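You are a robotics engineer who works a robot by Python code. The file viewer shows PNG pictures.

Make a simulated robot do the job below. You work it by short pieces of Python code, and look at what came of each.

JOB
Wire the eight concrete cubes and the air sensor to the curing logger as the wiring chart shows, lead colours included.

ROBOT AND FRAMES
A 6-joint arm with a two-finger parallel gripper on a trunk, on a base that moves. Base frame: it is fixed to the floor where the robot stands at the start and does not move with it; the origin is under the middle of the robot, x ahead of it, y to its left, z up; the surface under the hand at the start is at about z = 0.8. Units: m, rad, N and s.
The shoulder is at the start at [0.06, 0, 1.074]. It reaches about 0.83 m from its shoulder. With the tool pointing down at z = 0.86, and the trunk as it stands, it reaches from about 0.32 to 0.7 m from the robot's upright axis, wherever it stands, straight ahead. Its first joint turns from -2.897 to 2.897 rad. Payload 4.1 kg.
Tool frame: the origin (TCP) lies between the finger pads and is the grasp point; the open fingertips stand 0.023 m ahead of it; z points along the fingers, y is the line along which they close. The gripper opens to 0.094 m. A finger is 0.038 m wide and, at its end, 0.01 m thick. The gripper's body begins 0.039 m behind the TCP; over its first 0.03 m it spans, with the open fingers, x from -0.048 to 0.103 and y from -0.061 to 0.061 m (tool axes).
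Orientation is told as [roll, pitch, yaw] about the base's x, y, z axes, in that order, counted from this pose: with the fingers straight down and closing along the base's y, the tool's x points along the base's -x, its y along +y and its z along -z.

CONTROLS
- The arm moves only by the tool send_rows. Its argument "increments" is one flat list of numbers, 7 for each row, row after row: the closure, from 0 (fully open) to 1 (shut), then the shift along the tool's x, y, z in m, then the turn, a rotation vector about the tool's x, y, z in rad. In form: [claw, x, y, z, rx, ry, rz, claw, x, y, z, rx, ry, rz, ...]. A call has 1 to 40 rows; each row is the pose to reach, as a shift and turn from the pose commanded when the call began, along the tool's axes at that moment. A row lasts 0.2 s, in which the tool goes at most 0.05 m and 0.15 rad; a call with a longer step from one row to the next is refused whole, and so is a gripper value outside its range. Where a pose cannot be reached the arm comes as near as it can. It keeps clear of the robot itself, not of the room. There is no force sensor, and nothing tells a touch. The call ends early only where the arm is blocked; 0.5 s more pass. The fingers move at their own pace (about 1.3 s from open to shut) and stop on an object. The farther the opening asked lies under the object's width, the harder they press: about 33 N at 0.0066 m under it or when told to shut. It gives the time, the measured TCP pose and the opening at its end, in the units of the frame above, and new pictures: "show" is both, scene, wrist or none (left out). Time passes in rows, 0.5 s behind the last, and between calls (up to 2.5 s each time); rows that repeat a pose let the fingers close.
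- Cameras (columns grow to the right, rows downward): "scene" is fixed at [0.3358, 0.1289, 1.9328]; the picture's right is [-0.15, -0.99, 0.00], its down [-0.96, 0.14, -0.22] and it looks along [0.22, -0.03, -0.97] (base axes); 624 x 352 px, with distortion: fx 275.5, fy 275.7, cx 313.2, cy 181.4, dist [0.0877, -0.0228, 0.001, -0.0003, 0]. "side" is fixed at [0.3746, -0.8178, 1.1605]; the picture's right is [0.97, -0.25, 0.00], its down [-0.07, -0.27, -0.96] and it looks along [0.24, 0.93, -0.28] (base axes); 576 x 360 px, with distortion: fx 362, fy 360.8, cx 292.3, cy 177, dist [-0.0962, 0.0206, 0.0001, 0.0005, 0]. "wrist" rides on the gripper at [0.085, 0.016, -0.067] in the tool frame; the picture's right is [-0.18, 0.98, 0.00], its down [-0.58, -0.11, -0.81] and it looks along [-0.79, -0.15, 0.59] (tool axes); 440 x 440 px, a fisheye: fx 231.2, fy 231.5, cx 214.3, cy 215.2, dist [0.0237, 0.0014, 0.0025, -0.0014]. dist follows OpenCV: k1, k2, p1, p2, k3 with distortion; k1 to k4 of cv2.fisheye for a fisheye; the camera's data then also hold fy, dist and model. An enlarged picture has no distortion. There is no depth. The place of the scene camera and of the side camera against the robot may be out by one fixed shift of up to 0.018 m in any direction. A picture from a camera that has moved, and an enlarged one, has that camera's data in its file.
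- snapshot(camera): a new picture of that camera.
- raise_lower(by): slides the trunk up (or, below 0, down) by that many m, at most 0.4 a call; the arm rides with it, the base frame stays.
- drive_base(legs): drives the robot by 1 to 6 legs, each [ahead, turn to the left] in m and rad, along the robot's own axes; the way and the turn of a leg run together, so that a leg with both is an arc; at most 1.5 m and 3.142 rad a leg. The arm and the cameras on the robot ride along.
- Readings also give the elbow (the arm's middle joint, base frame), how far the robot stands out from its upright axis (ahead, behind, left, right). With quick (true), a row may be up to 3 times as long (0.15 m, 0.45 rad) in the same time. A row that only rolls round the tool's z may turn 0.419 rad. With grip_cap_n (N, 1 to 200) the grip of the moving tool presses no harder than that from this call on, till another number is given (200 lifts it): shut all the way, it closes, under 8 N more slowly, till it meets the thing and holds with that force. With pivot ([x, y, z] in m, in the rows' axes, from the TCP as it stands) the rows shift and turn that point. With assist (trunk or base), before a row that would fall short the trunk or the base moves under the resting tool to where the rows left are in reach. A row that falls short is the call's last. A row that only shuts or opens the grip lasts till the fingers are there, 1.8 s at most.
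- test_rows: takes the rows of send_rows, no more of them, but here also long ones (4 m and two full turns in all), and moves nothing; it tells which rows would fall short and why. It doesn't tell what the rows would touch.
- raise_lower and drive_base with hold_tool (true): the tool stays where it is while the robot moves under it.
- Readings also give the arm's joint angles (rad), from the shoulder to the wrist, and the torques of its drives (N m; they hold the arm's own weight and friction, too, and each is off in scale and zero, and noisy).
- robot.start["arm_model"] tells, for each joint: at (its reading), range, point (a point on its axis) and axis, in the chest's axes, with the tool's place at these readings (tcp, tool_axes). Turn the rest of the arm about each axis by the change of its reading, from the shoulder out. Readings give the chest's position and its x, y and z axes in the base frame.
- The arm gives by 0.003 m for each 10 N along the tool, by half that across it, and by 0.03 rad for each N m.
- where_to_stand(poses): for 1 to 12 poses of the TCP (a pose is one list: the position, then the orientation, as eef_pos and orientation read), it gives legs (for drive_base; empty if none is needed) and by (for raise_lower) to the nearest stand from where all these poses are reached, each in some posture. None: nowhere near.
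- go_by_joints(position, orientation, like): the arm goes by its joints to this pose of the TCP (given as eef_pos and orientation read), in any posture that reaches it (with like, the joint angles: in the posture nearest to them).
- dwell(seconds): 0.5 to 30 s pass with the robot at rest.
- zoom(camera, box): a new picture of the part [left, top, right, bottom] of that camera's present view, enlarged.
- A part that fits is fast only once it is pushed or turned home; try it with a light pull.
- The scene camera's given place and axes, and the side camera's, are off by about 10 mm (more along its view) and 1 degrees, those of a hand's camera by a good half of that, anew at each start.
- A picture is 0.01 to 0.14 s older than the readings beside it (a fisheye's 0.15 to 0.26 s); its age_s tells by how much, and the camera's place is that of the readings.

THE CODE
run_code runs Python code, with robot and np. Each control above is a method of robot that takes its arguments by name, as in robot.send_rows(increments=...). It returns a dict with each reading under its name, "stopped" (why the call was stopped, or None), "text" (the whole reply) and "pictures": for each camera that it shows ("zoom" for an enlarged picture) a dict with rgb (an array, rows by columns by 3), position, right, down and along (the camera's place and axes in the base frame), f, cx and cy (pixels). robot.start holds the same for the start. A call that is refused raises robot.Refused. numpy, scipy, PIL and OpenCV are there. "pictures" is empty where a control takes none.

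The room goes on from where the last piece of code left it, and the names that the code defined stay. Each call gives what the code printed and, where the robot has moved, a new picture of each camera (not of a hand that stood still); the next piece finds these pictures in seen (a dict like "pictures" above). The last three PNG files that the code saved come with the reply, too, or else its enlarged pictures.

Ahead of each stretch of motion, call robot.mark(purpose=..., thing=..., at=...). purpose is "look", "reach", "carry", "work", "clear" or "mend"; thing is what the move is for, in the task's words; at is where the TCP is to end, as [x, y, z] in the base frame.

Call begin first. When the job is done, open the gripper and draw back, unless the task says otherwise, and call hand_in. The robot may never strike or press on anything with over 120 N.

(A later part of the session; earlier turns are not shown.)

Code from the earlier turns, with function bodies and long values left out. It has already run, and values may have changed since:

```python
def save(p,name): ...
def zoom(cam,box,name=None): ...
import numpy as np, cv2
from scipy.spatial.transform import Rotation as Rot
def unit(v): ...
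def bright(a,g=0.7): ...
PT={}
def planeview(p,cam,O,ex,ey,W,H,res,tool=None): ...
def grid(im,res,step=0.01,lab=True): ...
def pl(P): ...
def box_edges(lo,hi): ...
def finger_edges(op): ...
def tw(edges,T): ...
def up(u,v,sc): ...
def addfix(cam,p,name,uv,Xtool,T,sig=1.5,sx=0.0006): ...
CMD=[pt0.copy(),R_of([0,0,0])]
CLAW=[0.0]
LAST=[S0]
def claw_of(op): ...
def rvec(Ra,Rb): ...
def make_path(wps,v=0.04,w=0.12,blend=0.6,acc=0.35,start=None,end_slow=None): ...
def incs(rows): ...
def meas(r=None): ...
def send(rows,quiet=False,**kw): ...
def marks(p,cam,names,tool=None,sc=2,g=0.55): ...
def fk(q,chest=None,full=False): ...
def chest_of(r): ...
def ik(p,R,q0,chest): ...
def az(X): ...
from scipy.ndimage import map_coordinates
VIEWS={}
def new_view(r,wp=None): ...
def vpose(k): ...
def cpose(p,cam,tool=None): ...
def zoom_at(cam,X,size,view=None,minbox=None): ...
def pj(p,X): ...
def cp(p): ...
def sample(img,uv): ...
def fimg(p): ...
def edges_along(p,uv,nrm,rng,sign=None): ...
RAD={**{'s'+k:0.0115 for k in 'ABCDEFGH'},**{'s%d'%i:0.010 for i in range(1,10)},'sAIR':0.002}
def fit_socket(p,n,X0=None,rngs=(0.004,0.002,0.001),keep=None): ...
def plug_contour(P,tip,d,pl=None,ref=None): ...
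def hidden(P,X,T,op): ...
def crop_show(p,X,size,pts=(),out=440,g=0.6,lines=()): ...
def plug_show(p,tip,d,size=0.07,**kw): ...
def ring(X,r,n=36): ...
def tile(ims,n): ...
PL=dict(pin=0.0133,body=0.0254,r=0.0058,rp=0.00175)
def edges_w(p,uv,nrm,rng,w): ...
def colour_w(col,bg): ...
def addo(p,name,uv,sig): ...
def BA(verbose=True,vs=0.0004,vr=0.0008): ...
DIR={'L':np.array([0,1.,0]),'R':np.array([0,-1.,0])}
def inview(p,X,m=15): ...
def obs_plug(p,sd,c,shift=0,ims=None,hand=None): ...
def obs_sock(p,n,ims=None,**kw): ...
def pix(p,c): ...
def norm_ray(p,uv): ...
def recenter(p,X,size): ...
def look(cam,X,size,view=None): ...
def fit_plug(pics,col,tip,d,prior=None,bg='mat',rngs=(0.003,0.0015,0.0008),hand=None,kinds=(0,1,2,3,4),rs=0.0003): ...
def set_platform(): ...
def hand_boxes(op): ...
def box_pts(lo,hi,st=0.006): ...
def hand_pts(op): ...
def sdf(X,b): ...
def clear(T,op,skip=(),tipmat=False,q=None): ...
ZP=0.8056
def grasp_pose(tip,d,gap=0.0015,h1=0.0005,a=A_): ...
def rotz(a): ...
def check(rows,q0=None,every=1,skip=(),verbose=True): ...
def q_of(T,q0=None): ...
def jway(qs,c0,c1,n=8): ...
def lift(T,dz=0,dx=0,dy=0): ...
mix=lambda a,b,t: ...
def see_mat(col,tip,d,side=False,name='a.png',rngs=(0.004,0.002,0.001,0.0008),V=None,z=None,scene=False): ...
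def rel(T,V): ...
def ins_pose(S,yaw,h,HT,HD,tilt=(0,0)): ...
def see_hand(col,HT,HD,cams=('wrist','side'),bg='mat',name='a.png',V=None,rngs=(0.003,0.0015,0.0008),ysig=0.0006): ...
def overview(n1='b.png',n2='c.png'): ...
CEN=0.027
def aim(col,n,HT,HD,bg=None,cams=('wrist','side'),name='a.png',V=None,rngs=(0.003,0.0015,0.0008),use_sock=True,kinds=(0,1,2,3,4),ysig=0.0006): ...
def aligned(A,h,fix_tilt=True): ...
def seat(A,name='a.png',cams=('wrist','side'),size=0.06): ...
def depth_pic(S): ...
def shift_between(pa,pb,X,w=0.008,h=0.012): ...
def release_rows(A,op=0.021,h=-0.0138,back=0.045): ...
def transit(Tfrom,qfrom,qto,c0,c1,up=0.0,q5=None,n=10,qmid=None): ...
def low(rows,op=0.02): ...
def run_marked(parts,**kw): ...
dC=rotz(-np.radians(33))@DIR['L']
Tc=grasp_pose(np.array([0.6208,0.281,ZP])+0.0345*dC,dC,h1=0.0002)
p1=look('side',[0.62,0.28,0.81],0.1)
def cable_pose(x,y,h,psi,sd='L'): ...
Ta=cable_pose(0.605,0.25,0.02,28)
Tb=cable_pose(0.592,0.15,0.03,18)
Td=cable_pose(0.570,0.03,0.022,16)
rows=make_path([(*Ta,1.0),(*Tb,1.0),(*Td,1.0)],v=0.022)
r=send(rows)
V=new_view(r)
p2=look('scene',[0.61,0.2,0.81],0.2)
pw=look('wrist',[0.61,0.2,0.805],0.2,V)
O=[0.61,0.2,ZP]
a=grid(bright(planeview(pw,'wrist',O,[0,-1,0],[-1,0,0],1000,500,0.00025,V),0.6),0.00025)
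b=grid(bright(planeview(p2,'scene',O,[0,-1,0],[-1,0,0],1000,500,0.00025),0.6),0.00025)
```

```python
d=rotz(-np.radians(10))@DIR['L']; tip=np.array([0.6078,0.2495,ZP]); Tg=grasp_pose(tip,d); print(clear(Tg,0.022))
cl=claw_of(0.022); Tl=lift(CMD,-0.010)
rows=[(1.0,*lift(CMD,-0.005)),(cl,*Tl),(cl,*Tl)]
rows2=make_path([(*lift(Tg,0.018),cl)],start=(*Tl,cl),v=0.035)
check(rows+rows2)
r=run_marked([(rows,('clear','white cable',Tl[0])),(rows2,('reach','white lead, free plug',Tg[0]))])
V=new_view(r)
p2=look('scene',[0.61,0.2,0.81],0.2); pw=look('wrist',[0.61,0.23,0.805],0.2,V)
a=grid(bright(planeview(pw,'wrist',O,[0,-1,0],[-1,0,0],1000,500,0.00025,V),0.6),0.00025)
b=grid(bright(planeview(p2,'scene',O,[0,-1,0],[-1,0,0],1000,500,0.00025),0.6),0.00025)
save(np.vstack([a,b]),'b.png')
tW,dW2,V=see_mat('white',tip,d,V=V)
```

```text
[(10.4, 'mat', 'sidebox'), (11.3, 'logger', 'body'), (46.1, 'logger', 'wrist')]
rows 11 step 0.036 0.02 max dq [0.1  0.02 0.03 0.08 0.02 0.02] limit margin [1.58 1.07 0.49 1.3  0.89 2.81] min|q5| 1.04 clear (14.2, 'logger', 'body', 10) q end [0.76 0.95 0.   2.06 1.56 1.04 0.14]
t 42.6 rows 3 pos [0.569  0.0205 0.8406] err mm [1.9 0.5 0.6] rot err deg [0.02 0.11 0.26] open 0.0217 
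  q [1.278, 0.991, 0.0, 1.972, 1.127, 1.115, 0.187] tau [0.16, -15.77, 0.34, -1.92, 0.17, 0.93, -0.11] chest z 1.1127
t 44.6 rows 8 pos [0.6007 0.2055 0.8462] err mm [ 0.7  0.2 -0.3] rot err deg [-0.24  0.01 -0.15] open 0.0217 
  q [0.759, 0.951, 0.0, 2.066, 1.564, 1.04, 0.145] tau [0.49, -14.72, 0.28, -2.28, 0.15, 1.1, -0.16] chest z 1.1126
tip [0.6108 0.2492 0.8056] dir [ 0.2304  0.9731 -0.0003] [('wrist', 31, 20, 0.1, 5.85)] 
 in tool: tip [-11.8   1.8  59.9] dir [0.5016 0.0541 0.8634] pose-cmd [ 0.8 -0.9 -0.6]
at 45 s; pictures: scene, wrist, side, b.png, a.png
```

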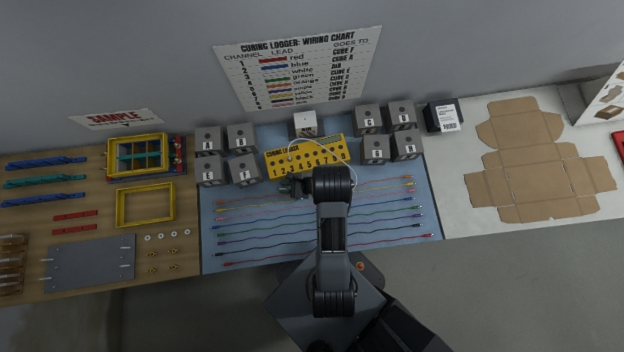

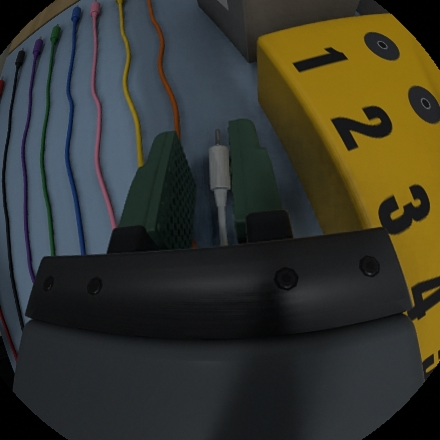

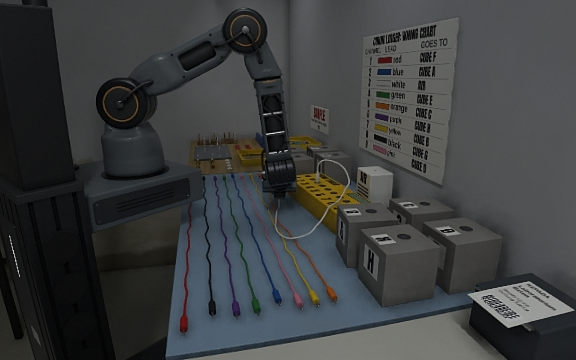

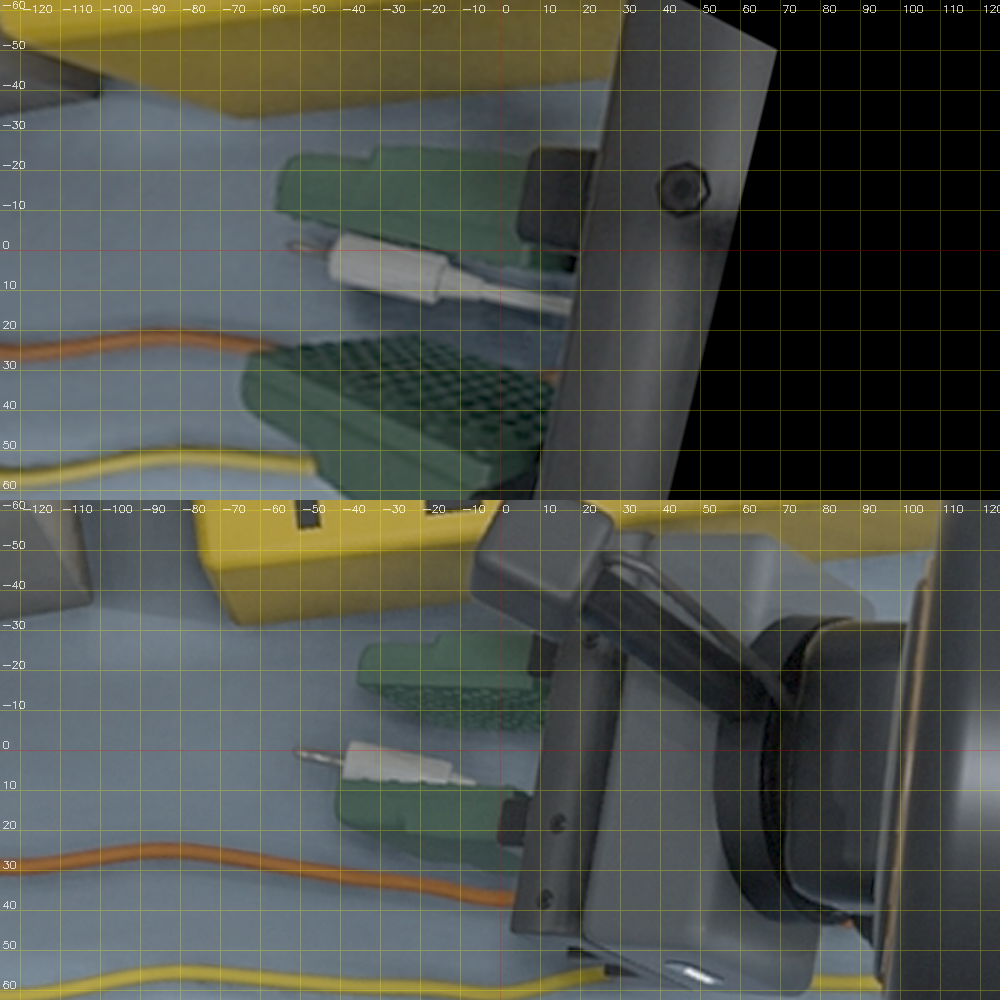

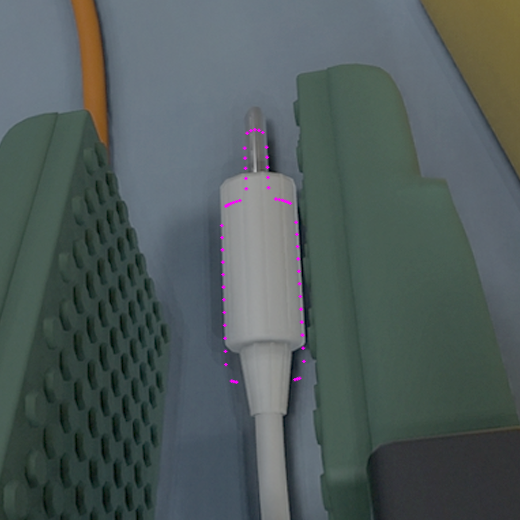

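```python
src6='''
def coarse_plug(pics,col,tip,d,hand=None,ra=0.008,rl=0.005,rang=10,bg='mat',step=0.0006):
    d=unit([d[0],d[1],0]); best=(-1e9,); pre=[]
    for p in pics:
        sc=p['f']/np.linalg.norm(tip-cp(p)[0]); S=cv2.GaussianBlur((p['rgb'].astype(np.float32)@colour_w(col,bg).astype(np.float32)),(0,0),max(0.8,0.0005*sc))
        pre.append((cv2.Sobel(S,cv2.CV_32F,1,0)*sc/8000,cv2.Sobel(S,cv2.CV_32F,0,1)*sc/8000))
    aa,ll=np.meshgrid(np.arange(-ra,ra+1e-6,step),np.arange(-rl,rl+1e-6,step)); aa=aa.ravel();ll=ll.ravel()
    for ang in np.arange(-rang,rang+0.1,2.5):
        dd=rotz(np.radians(ang))@d; t0=tip-CEN*d+CEN*dd; n=np.cross([0,0,1],dd); off=aa[:,None]*dd+ll[:,None]*n; tot=np.zeros(len(off))
        for p,(gx,gy) in zip(pics,pre):
            P=cp(p)[0]; X,Tn,K,_=plug_contour(P,t0,dd); m=K<3; X,Tn,K=X[m],Tn[m],K[m]
            uv=pj(p,X); T=pj(p,X+1e-4*Tn)-uv; N=np.c_[T[:,1],-T[:,0]]; N/=np.linalg.norm(N,axis=1)[:,None]; N*=np.sign(((uv-pj(p,t0-CEN*dd))*N).sum(1))[:,None]
            XX=(X[None]+off[:,None]).reshape(-1,3); U=pj(p,XX); g=-(map_coordinates(gx,[U[:,1],U[:,0]],order=1).reshape(len(off),-1)*N[:,0]+map_coordinates(gy,[U[:,1],U[:,0]],order=1).reshape(len(off),-1)*N[:,1])
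            if hand is not None: g=g*(~hidden(P,XX,*hand)).reshape(g.shape)
            tot+=(np.sign(g)*np.sqrt(np.abs(g))).sum(1)
        i=tot.argmax()
        if tot[i]>best[0]: best=(tot[i],t0+off[i],dd)
    return best[1],best[2]
def see_mat(col,tip,d,side=False,name='a.png',V=None,z=None,scene=False,coarse=True,rs=0.0003,**kw):
    r=LAST[0]; V=new_view(r) if V is None else V; hand=(vpose(V),r['opening']); z=z or ZP
    pics=[look('wrist',tip-0.022*d,0.085,V)]
    if side: pics.append(look('side',tip-0.03*d,0.1))
    if scene: pics.append(look('scene',tip-0.03*d,0.1))
    if coarse: tip,d=coarse_plug(pics[:1],col,tip,d,hand,**kw)
    t,dd,i=fit_plug(pics,col,tip,d,prior=lambda t,d:[(t[2]-z)/0.0003,d[2]/0.01],hand=hand,rngs=(0.0015,0.001,0.0008),rs=rs)
    T=vpose(V); print('tip',t,'dir',dd,i,'\\n in tool: tip',((t-T[0])@T[1]*1000).round(1),'dir',dd@T[1],'pose-cmd',((T[0]-CMD[0])*1000).round(1))
    save(np.hstack([plug_show(q,t,dd,0.08,out=480) for q in pics]),name); VIEWS[V]['plugpic']=pics[0]; return t,dd,V
def scene_plug(col,tip,d,name=None,**kw):
    p=look('scene',tip-0.022*d,0.09); tip,d=coarse_plug([p],col,tip,d,**kw)
    t,dd,i=fit_plug([p],col,tip,d,prior=lambda t,d:[(t[2]-ZP)/0.0003,d[2]/0.01],rngs=(0.0015,0.001,0.0008)); print(col,'scene: tip',t,'dir',dd,i)
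    if name: save(plug_show(p,t,dd,0.12,out=480),name)
    return t,unit([dd[0],dd[1],0])
def rel(T,V):
    P=vpose(V); return (T[0]-0.7*(P[0]-VIEWS[V]['cmd'][0]),T[1])
'''
open('lib5.py','w').write(src6); exec(src6)
ims=[]
for n in ('s1','s2'):
    f=obs_sock(look('wrist',PT[n],0.06,V),n,ims); print(n,((f['X']-PT[n])*1000).round(1),f['r'],f['n'])
for k,vv in VIEWS.items():
    if 'sock' in vv and vv['sock'][3]>60 and not vv.get('added'): addo(vv['sock'][0],vv['sock'][1],vv['sock'][2],1.0); vv['added']=True
BA()
tW,dW2,V=see_mat('white',tip,d,V=V)
print(PT['s3'],PT['s1'],PT['pLorange'])
```

```text
s1 [1.4 1.3 0. ] 0.010056282807122565 72
s2 [1.5 1.5 0. ] 0.01008109501304945 72
cost 44.7 rms 0.67 n 120
scene [17.7 -8.8  7.4] [ 0.27 -0.63 -0.46]
side [15.5  9.3  8.3] [ 0.46 -0.3  -0.12]
wrist [-15.3   0.4   2.9] [ 0.2  -0.54  0.04]
 view 0 [ 0.7  0.  -0.   0.1  0.2 -0.5]
 view 1 [-0.8 -0.3 -0.1  0.2 -0.4 -0.8]
 view 2 [ 0.3  0.5 -0.4 -0.9 -0.1  0.6]
 view 3 [-0.1 -0.   0.8  0.1  0.8  0.4]
 view 7 [ 0.1  0.2 -0.   0.  -0.   0. ]
 view 15 [-0.3 -0.4 -0.1  0.1  0.  -0.1]
tip [0.6116 0.2526 0.8056] dir [0.2355 0.9719 0.0006] [('wrist', 41, 38, 0.06, 5.82)] 
 in tool: tip [-9.7  2.2 63.4] dir [0.5022 0.0592 0.8627] pose-cmd [ 0.5 -1.3 -0.7]
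[0.7126 0.1779 0.8596] [0.7047 0.2496 0.8596] [0.5866 0.491  0.8054]
at 45 s; pictures: a.png
```

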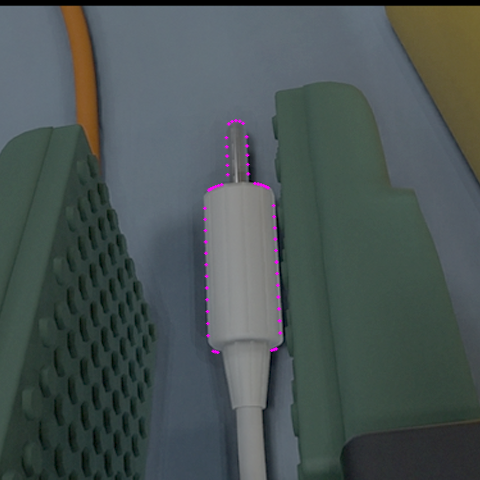

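```python
def do_grasp(col,t,d,V,thing,gap=0.002,h1=0.0005,yaw_extra=0.,side=False,name='a.png'):
    d=unit([d[0],d[1],0]); c1=t-(PL['pin']+gap+0.019)*d; dg=rotz(yaw_extra)@d
    Tg=grasp_pose(c1+(PL['pin']+gap+0.019)*dg,dg,gap=gap,h1=h1); print('clear',clear(Tg,0.094*(1-CLAW[0])))
    Tg=rel(Tg,V)
    rows=make_path([(*lift(Tg,0.010),None,0.35),(*Tg,None,0.15)],blend=0.5); rows+=[(1.0,*Tg)]
    robot.mark(purpose='reach',thing=thing,at=list(map(float,Tg[0])))
    r=send(rows,grip_cap_n=30)
    t2,d2,V2=see_mat(col,c1+(PL['pin']+gap+0.019)*dg,dg,side=side,name=name,ra=0.003,rl=0.002,rang=5)
    T=vpose(V2); return (t2-T[0])@T[1],d2@T[1]
HT,HD=do_grasp('white',tW,dW2,V,'white lead, free plug')
```

```text
clear [(10.4, 'mat', 'sidebox'), (12.5, 'logger', 'body'), (52.9, 'logger', 'wrist')]
t 46.5 rows 6 pos [0.6018 0.2094 0.829 ] err mm [ 1.3 -0.   0.1] rot err deg [-0.07  0.02  0.2 ] open 0.0108 
  q [0.745, 1.002, 0.0, 2.061, 1.662, 1.037, 0.091] tau [0.13, -15.13, 0.43, -2.09, 0.05, 1.0, -0.09] chest z 1.1126
tip [0.6104 0.2518 0.8056] dir [0.1374 0.9905 0.    ] [('wrist', 19, 13, 0.12, 5.81)] 
 in tool: tip [ 1.6 -1.6 49.8] dir [ 0.4983 -0.0971  0.8615] pose-cmd [ 1.2 -0.7  0.2]
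at 47 s; pictures: scene, wrist, side, a.png
```

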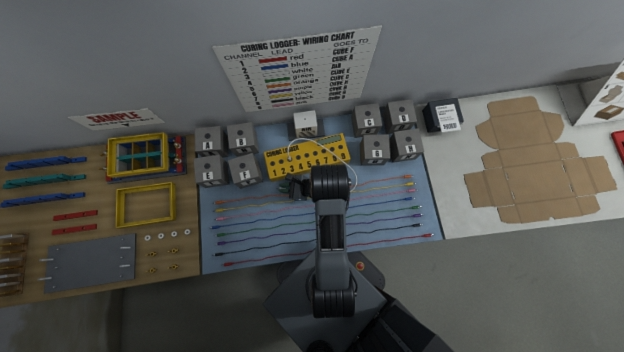

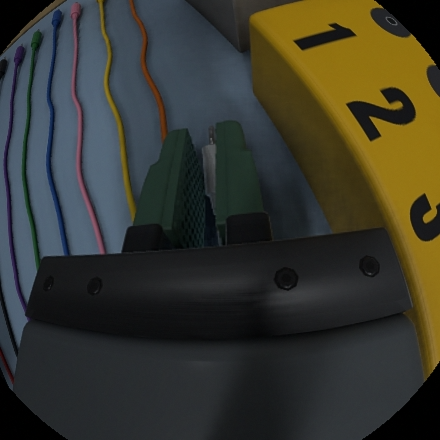

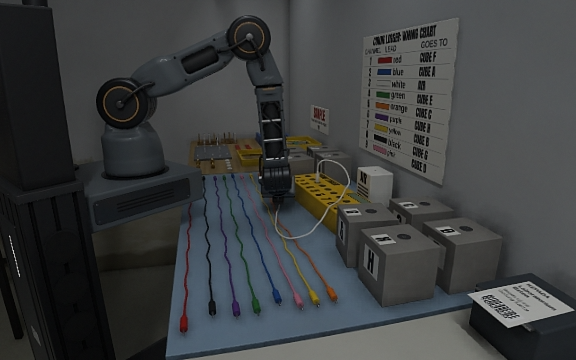

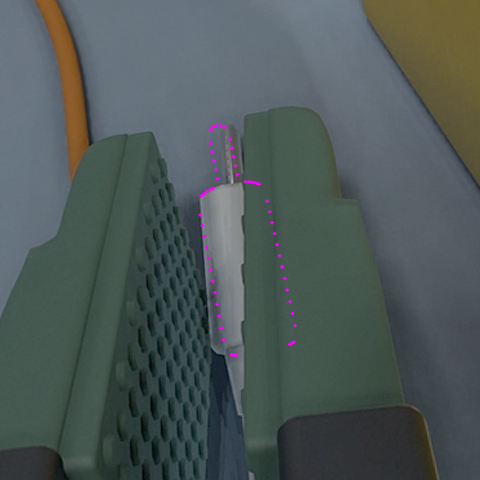

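```python
HT=np.array([0.0018,0,0.0499]); HD=unit([0.5,-0.02,0.866])
def show_path(rows,Q,HT,HD,k=2):
    for (c,p,R),q in list(zip(rows,Q[1:]))[::k]: print((p+R@HT).round(3),(R@HD).round(2),q.round(2))
T1_=lift(CMD,0.05,-0.008); qa=q_of(T1_)
Tm=ins_pose([0.76,-0.03,0.80],-0.45,0.44,HT,HD); qm=q_of(Tm,[0.8,0.3,0,1.3,-0.2,1.0,0.2]); 
qb=q_of(lift(CMD,0.30,-0.01,-0.03),qa); print(qa,qb,qm)
rows=make_path([(*T1_,1.0,0.7)]+jway([qa,qb,qm],1,1),v=0.042,w=0.13)
Q=check(rows,skip=['mat']); show_path(rows,Q,HT,HD)
robot.mark(purpose='carry',thing='white lead plug to the air sensor',at=list(map(float,ins_pose(PT['sAIR'],0.1,0.012,HT,HD)[0])))
r=send(rows)
def overview(n1='b.png',n2='c.png',top=90):
    a=zoom('scene',[185,85,445,275]); save(cv2.resize(bright(a['rgb'],0.7),None,fx=1.8,fy=1.8,interpolation=cv2.INTER_CUBIC),n1)
    b=zoom('side',[160,top,520,350]); save(cv2.resize(bright(b['rgb'],0.6),None,fx=1.8,fy=1.8,interpolation=cv2.INTER_CUBIC),n2)
overview(top=20)
```

```text
[0.7466 0.8346 0.     2.1764 1.6324 1.0342 0.1504] [0.8356 0.0988 0.     2.2235 1.1999 1.1894 0.9045] [ 0.8257  0.2219  0.      1.3763 -0.1365  1.0355  0.3154]
rows 22 step 0.041 0.13 max dq [0.01 0.11 0.06 0.13 0.02 0.1 ] limit margin [2.04 1.06 0.39 1.2  0.9  2.43] min|q5| 1.04 clear (14.0, 'logger', 'body', 0) q end [ 0.83  0.22  0.    1.38 -0.14  1.04  0.32]
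[0.61  0.252 0.809] [0.22 0.98 0.  ] [0.74 0.99 0.   2.07 1.67 1.04 0.09]
[0.607 0.252 0.856] [0.21 0.98 0.  ] [0.75 0.84 0.   2.16 1.62 1.04 0.16]
[0.623 0.244 0.933] [0.17 0.99 0.02] [0.77 0.62 0.   2.17 1.47 1.07 0.35]
[0.635 0.224 1.005] [ 0.05  1.   -0.07] [0.8  0.43 0.   2.1  1.22 1.1  0.51]
[0.645 0.196 1.046] [-0.07  0.97 -0.24] [0.81 0.32 0.   2.   0.98 1.11 0.57]
[0.658 0.163 1.073] [-0.14  0.89 -0.43] [0.82 0.26 0.   1.9  0.77 1.11 0.57]
[0.677 0.125 1.099] [-0.16  0.77 -0.62] [0.82 0.23 0.   1.8  0.57 1.1  0.55]
[0.698 0.085 1.128] [-0.15  0.61 -0.78] [0.82 0.21 0.   1.69 0.38 1.09 0.51]
[0.72  0.044 1.162] [-0.12  0.41 -0.9 ] [0.83 0.2  0.   1.58 0.19 1.08 0.45]
[0.742 0.004 1.203] [-0.06  0.19 -0.98] [0.82 0.21 0.   1.47 0.01 1.06 0.39]
[ 0.759 -0.028  1.238] [-0.    0.01 -1.  ] [ 0.83  0.22  0.    1.38 -0.13  1.04  0.32]
t 51.3 rows 22 pos [ 0.7385 -0.0203  1.2856] err mm [-0.1  0.3  1.5] rot err deg [ 0.  -0.1 -0. ] open 0.0108 
  q [0.826, 0.223, 0.0, 1.368, -0.136, 1.038, 0.316] tau [0.14, -13.51, 0.36, -8.41, -0.17, -0.54, -0.08] chest z 1.1126
at 52 s; pictures: scene, wrist, side, b.png, c.png
```

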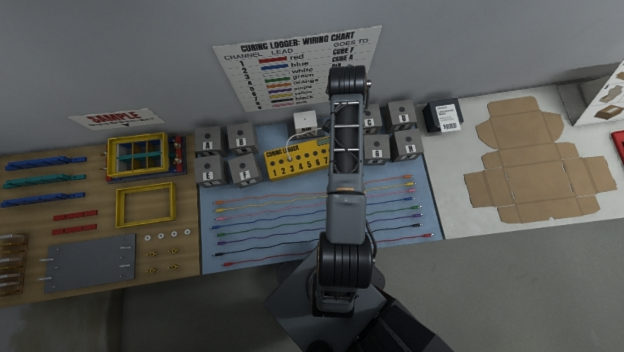

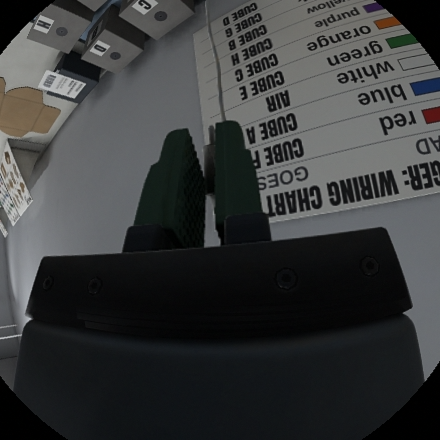

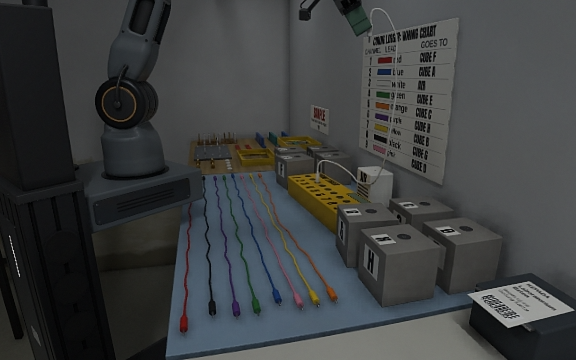

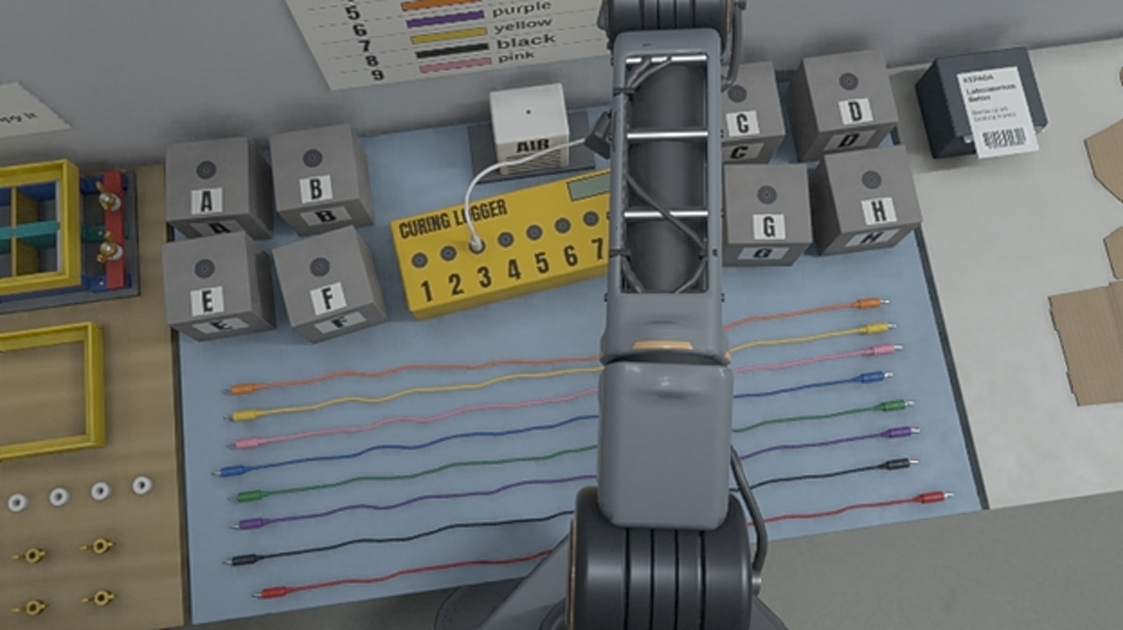

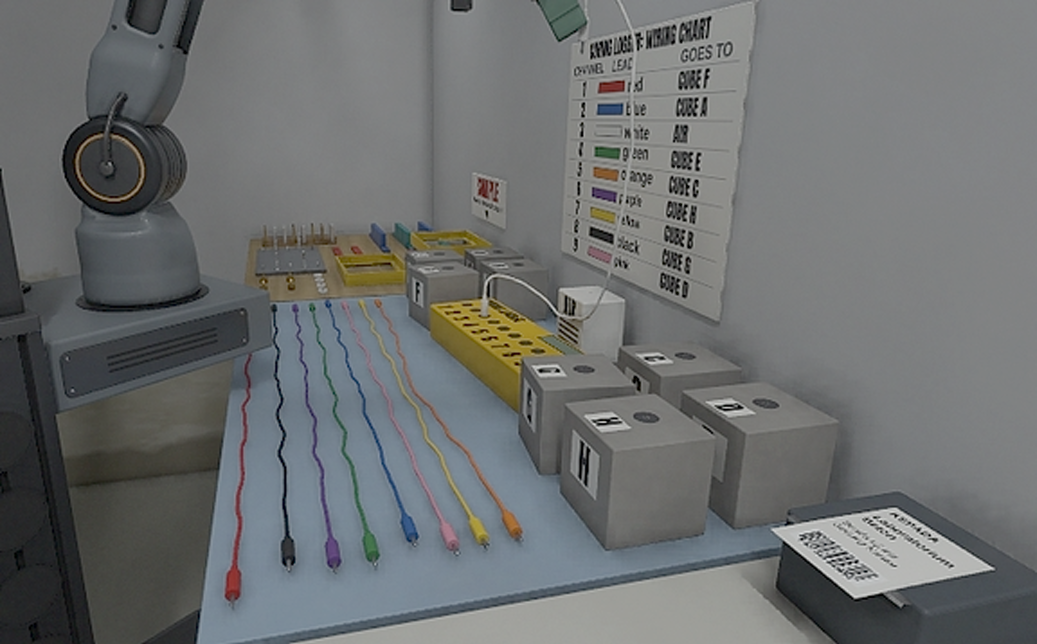

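```python
Th=ins_pose(PT['sAIR'],0.0,0.012,HT,HD)
wps=[(*ins_pose([0.81,-0.045,0.8],-0.4,0.34,HT,HD),1.0),(*ins_pose([0.83,-0.02,0.8],-0.3,0.22,HT,HD),1.0),(*ins_pose([0.85,0.075,0.8],-0.05,0.16,HT,HD),1.0),(*Th,1.0,0.4)]
rows=make_path(wps,v=0.04,w=0.12,blend=0.8)
Q=check(rows); show_path(rows,Q,HT,HD)
r=send(rows)
RAD['sAIR']=0.0022
A=aim('white','sAIR',HT,HD,use_sock=False)
overview(top=90)
```

```text
rows 15 step 0.039 0.08 max dq [0.04 0.06 0.04 0.04 0.09 0.07] limit margin [2.02 1.29 1.01 2.73 0.97 2.69] min|q5| 0.33 clear (26.8, 'air', 'tip-', 14) q end [ 0.65  0.77  0.    1.51  0.07  0.33 -0.06]
[ 0.761 -0.03   1.238] [ 0. -0. -1.] [ 0.83  0.23  0.    1.38 -0.14  1.03  0.31]
[ 0.782 -0.036  1.197] [ 0. -0. -1.] [ 0.84  0.29  0.    1.41 -0.13  0.93  0.29]
[ 0.81  -0.04   1.125] [ 0. -0. -1.] [ 0.84  0.41  0.    1.45 -0.11  0.76  0.26]
[ 0.825 -0.024  1.051] [ 0. -0. -1.] [ 0.82  0.52  0.    1.52 -0.1   0.59  0.22]
[0.839 0.022 0.994] [-0.  0. -1.] [ 0.75  0.61  0.    1.55 -0.05  0.46  0.13]
[0.85  0.074 0.955] [-0. -0. -1.] [0.68 0.7  0.   1.54 0.02 0.39 0.  ]
[0.855 0.09  0.928] [-0. -0. -1.] [ 0.66  0.76  0.    1.52  0.06  0.34 -0.05]
[0.856 0.094 0.922] [ 0. -0. -1.] [ 0.65  0.77  0.    1.51  0.07  0.33 -0.06]
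t 55.5 rows 15 pos [0.8343 0.0931 0.9664] err mm [1.4 0.5 0.2] rot err deg [-0.2  -0.14  0.26] open 0.0108 
  q [0.656, 0.77, 0.0, 1.513, 0.063, 0.335, -0.061] tau [0.24, -18.17, 0.34, -7.15, 0.05, -0.64, -0.13] chest z 1.1126
tip-socket mm [ 0.56  0.28 13.18] dir [-0.0176  0.0357 -0.9992] [('wrist', 19, 17, 0.06, 5.83), ('side', 15, 15, 0.07, 5.75)] 
 in tool: tip [ 2.   0.6 48.7] dir [0.5159 0.0183 0.8564] pose-cmd [ 1.2 -0.3  0.2]
at 56 s; pictures: scene, wrist, side, a.png, b.png, c.png
```

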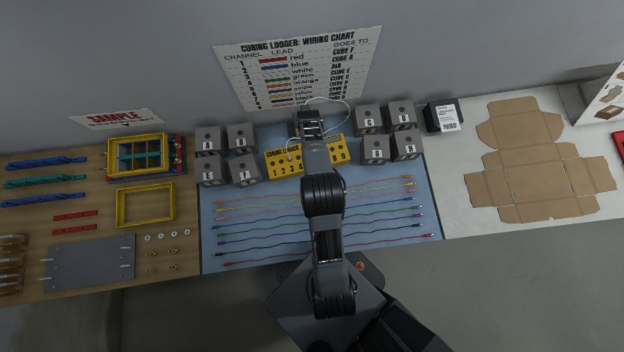

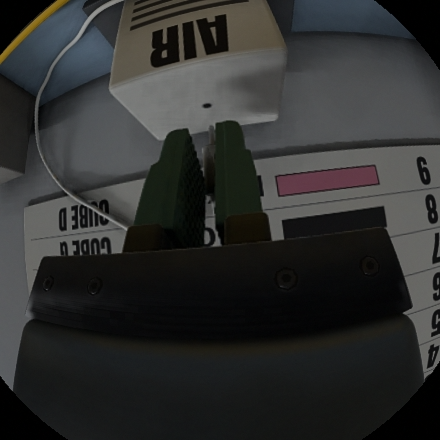

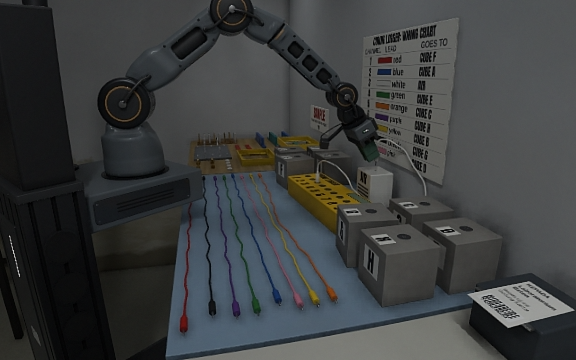

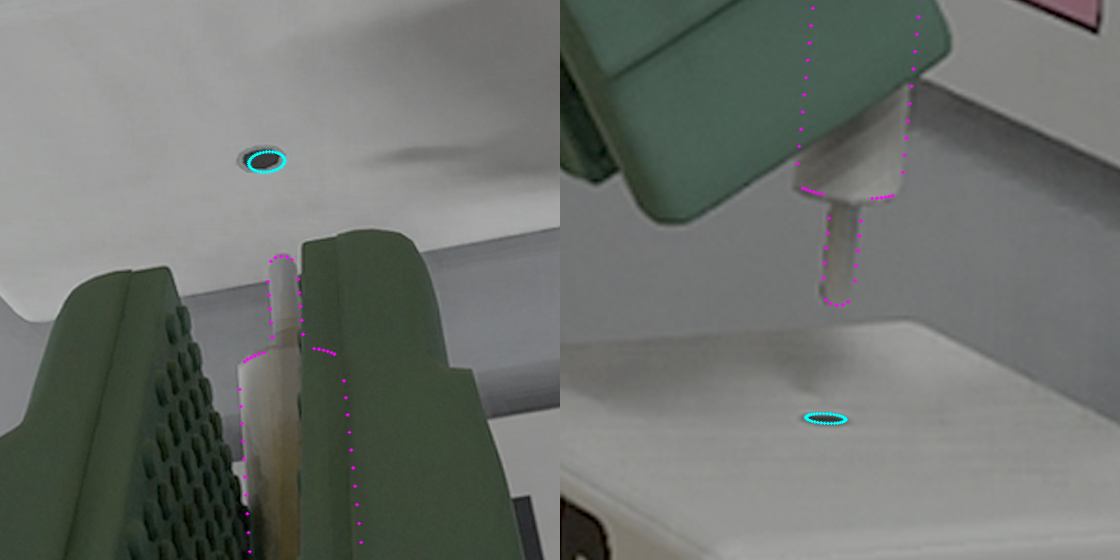

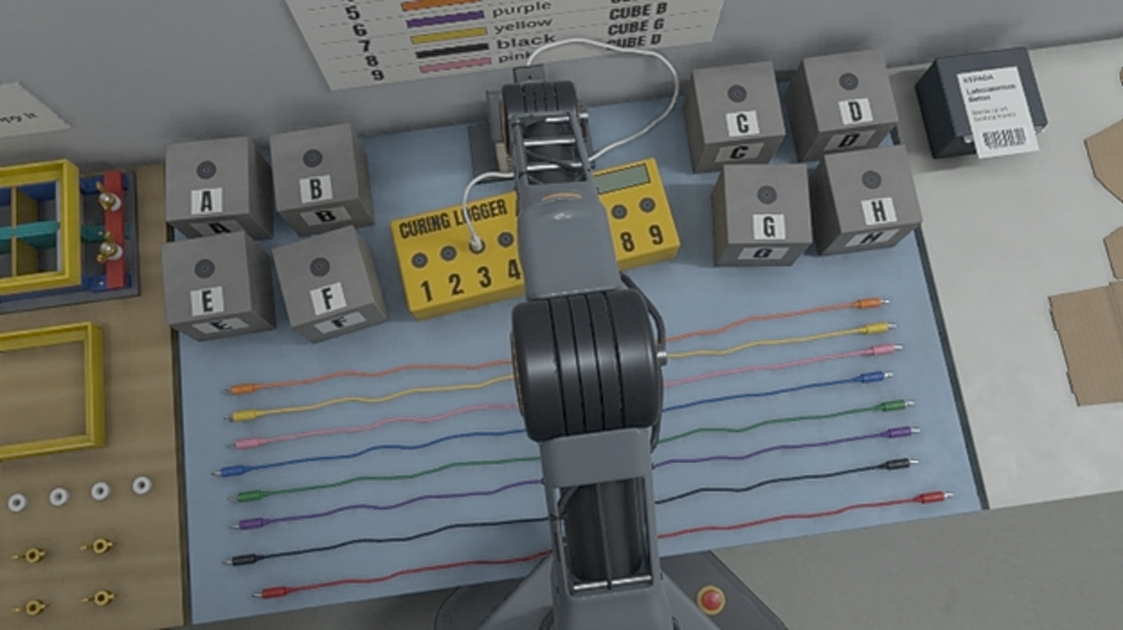

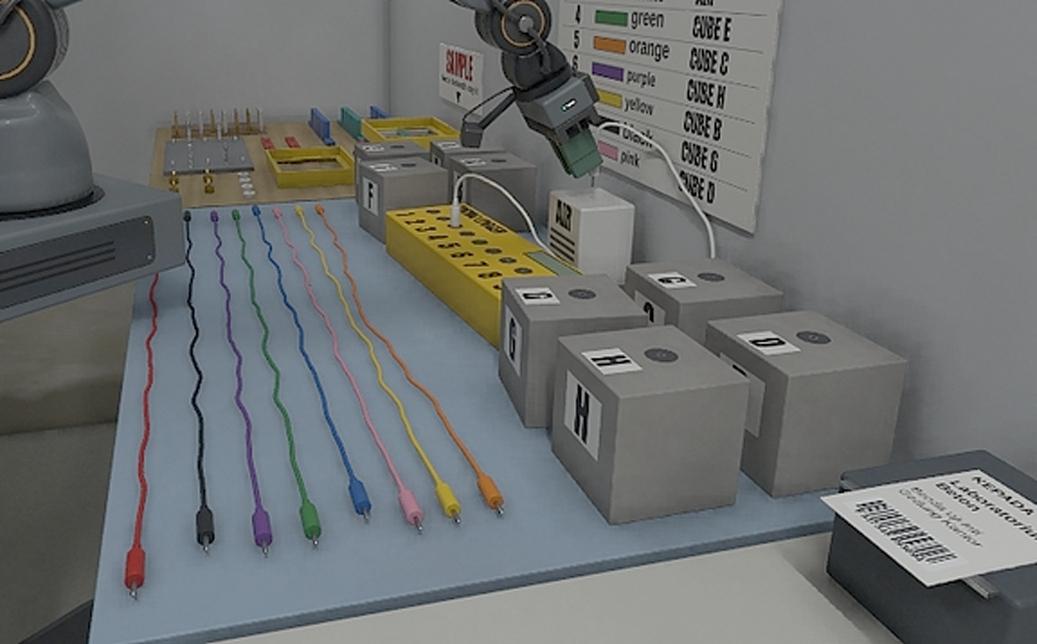

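```python
A=aim('white','sAIR',A['ht'],A['hd'],V=A['V'])
def gap_of(A):
    sh=A['ht']-PL['pin']*A['hd']; return min((sh-np.array([0.019,y,0.023]))@A['hd'] for y in (-0.015,0.015))
print('gap',gap_of(A))
pw=look('wrist',CMD[0]+CMD[1]@[0.01,0,0.03],0.06,A['V']); ps=look('side',PT['sAIR']+[-0.01,0,0.03],0.07)
Eh=tw(sum([box_edges(*b) for b in hand_boxes(0.0108)[:2]],[]),vpose(A['V']))
save(crop_show(ps,PT['sAIR']+[-0.01,0,0.03],0.06,[],out=800,lines=Eh),'b.png')
```

```text
socket n 72 r 2.26 rms 0.18 view shift [0.3 0.6 0.4]
tip-socket mm [ 0.65  1.07 13.23] dir [-0.0303  0.0449 -0.9985] [('wrist', 20, 17, 0.13, 5.79), ('side', 15, 15, 0.12, 5.77)] 
 in tool: tip [ 2.3  0.8 48.9] dir [0.5266 0.0276 0.8497] pose-cmd [1.5 0.3 0.6]
gap -0.0012054490616557412
at 56 s; pictures: a.png, b.png
```

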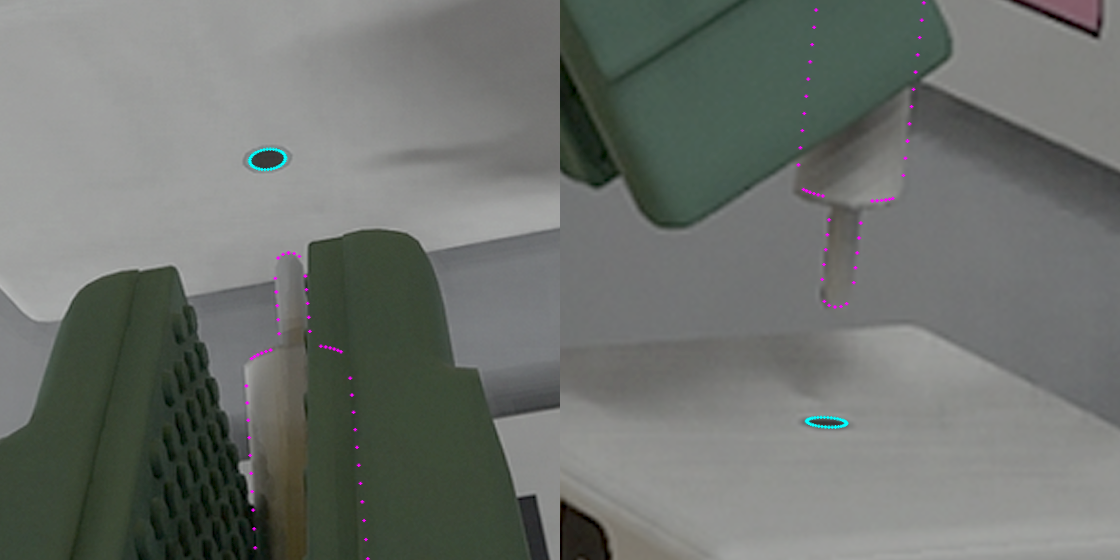

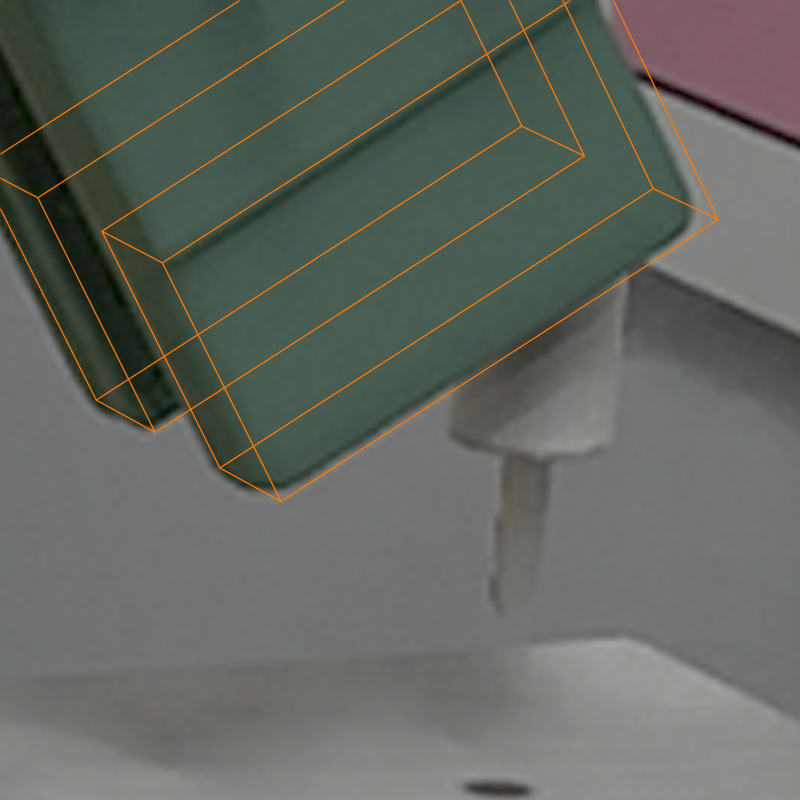

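```python
A['d']=unit([0.0,0.02,-1]); A['t']=A['t']+[-0.0001,-0.0001,0]
rows=make_path([(*aligned(A,0.003),1.0,0.15),(*aligned(A,-0.0195),1.0,0.1)])
robot.mark(purpose='work',thing='press white plug into the air sensor',at=list(map(float,aligned(A,-0.014)[0])))
r=send(rows)
def seat(A,name='a.png',size=0.06):
    r=LAST[0]; V=new_view(r); n=A['n']; S=PT[n]; T=vpose(V)
    pw=look('wrist',S+[0,0,0.012],0.085,V); ps=look('side',S+[0,0,0.016],0.07)
    print('tip by hand pose, rel socket',((T[0]+T[1]@A['ht']-S)*1000).round(1))
    P=cp(ps)[0]; v=unit([*(S-P)[:2],0]); e=np.cross(v,[0,0,1])
    marks_=[(ring(S+[0,0,z],rr_,20),(255,0,255)) for z,rr_ in ((-0.0003,0.0058),(0.0255,0.0058),(0.0355,0.0026))]
    save(np.hstack([crop_show(pw,S+[0,0,0.012],size,[],out=460),crop_show(ps,S+[0,0,0.016],0.055,[],out=460),crop_show(ps,S+[0,0,0.016],0.055,marks_,out=460)]),name)
    return ps
pa=seat(A)
```

```text
t 57.6 rows 10 pos [0.8321 0.0924 0.9401] err mm [-0.2 -0.1  6.6] rot err deg [ 0.2  -0.65  0.17] open 0.0108 
  q [0.653, 0.822, 0.0, 1.518, 0.026, 0.271, -0.03] tau [0.38, -12.29, 0.33, -4.05, -0.06, 0.23, -0.08] chest z 1.1144
tip by hand pose, rel socket [ -1.3  -0.2 -13.6]
at 58 s; pictures: scene, wrist, side, a.png
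```

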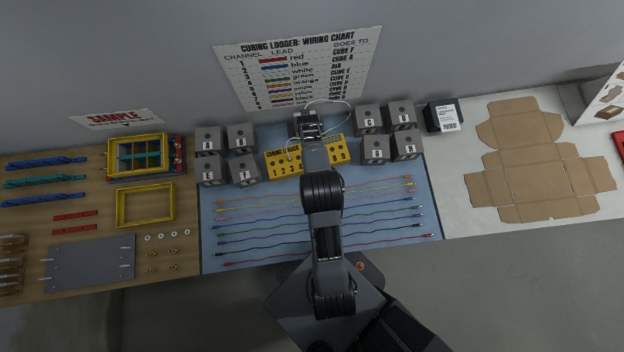

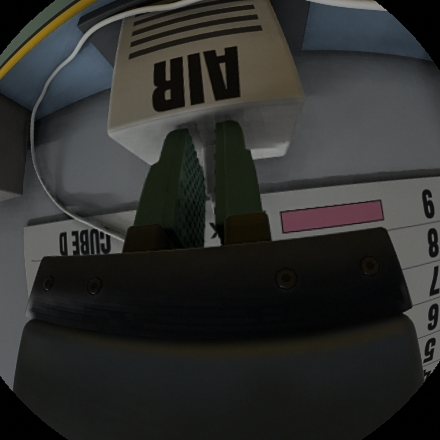

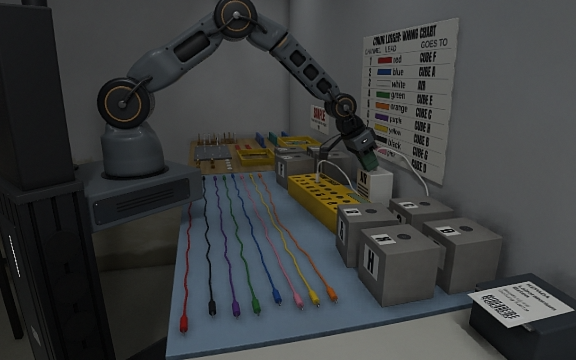

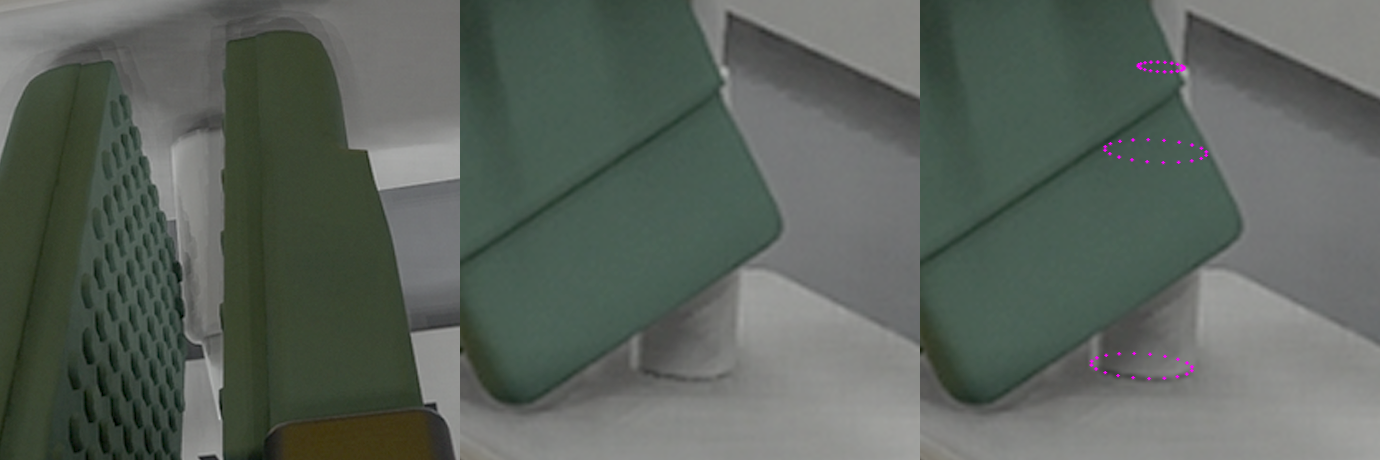

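```python
def tipped(A,h,deg):
    T=aligned(A,h); piv=PT[A['n']]+[0,0,h+0.014]; dR=Rot.from_rotvec(np.radians(deg)*T[1][:,1]*np.sign(np.cross(T[1][:,1],T[1][:,0])[2])).as_matrix()
    return piv+dR@(T[0]-piv),dR@T[1]
T_=tipped(A,-0.0235,1.2); print('C2 rise',(T_[0]+T_[1]@[0.019,0,0.023]-aligned(A,-0.0235)[0]-aligned(A,-0.0235)[1]@[0.019,0,0.023])*1000)
r=send([(1.0,*tipped(A,-0.0215,0.7)),(1.0,*T_)])
pb=seat(A,'a.png')
robot.mark(purpose='work',thing='light pull on white plug in the air sensor',at=list(map(float,aligned(A,-0.010)[0])))
r=send([(1.0,*tipped(A,-0.018,0.7)),(1.0,*aligned(A,-0.013)),(1.0,*aligned(A,-0.0105))])
pc=seat(A,'b.png')
```

```text
C2 rise [-0.0045 -0.      0.6053]
t 58.2 rows 2 pos [0.8324 0.0926 0.9402] err mm [-0.5  0.1 10.2] rot err deg [-0.15 -1.39  0.26] open 0.0108 
  q [0.651, 0.826, 0.0, 1.51, 0.009, 0.283, -0.016] tau [1.69, -8.96, 0.28, -1.81, -0.21, 0.58, -0.05] chest z 1.1145
tip by hand pose, rel socket [ -1.2  -0.4 -13.3]
t 59.2 rows 3 pos [0.8326 0.0925 0.9405] err mm [ 0.3 -0.  -2. ] rot err deg [0.25 0.21 0.26] open 0.0108 
  q [0.651, 0.819, 0.0, 1.513, 0.016, 0.29, -0.017] tau [1.69, -20.73, 0.39, -8.39, -0.14, -0.7, -0.08] chest z 1.1133
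tip by hand pose, rel socket [ -1.1   0.4 -13.3]
at 59 s; pictures: scene, wrist, side, a.png, b.png
```

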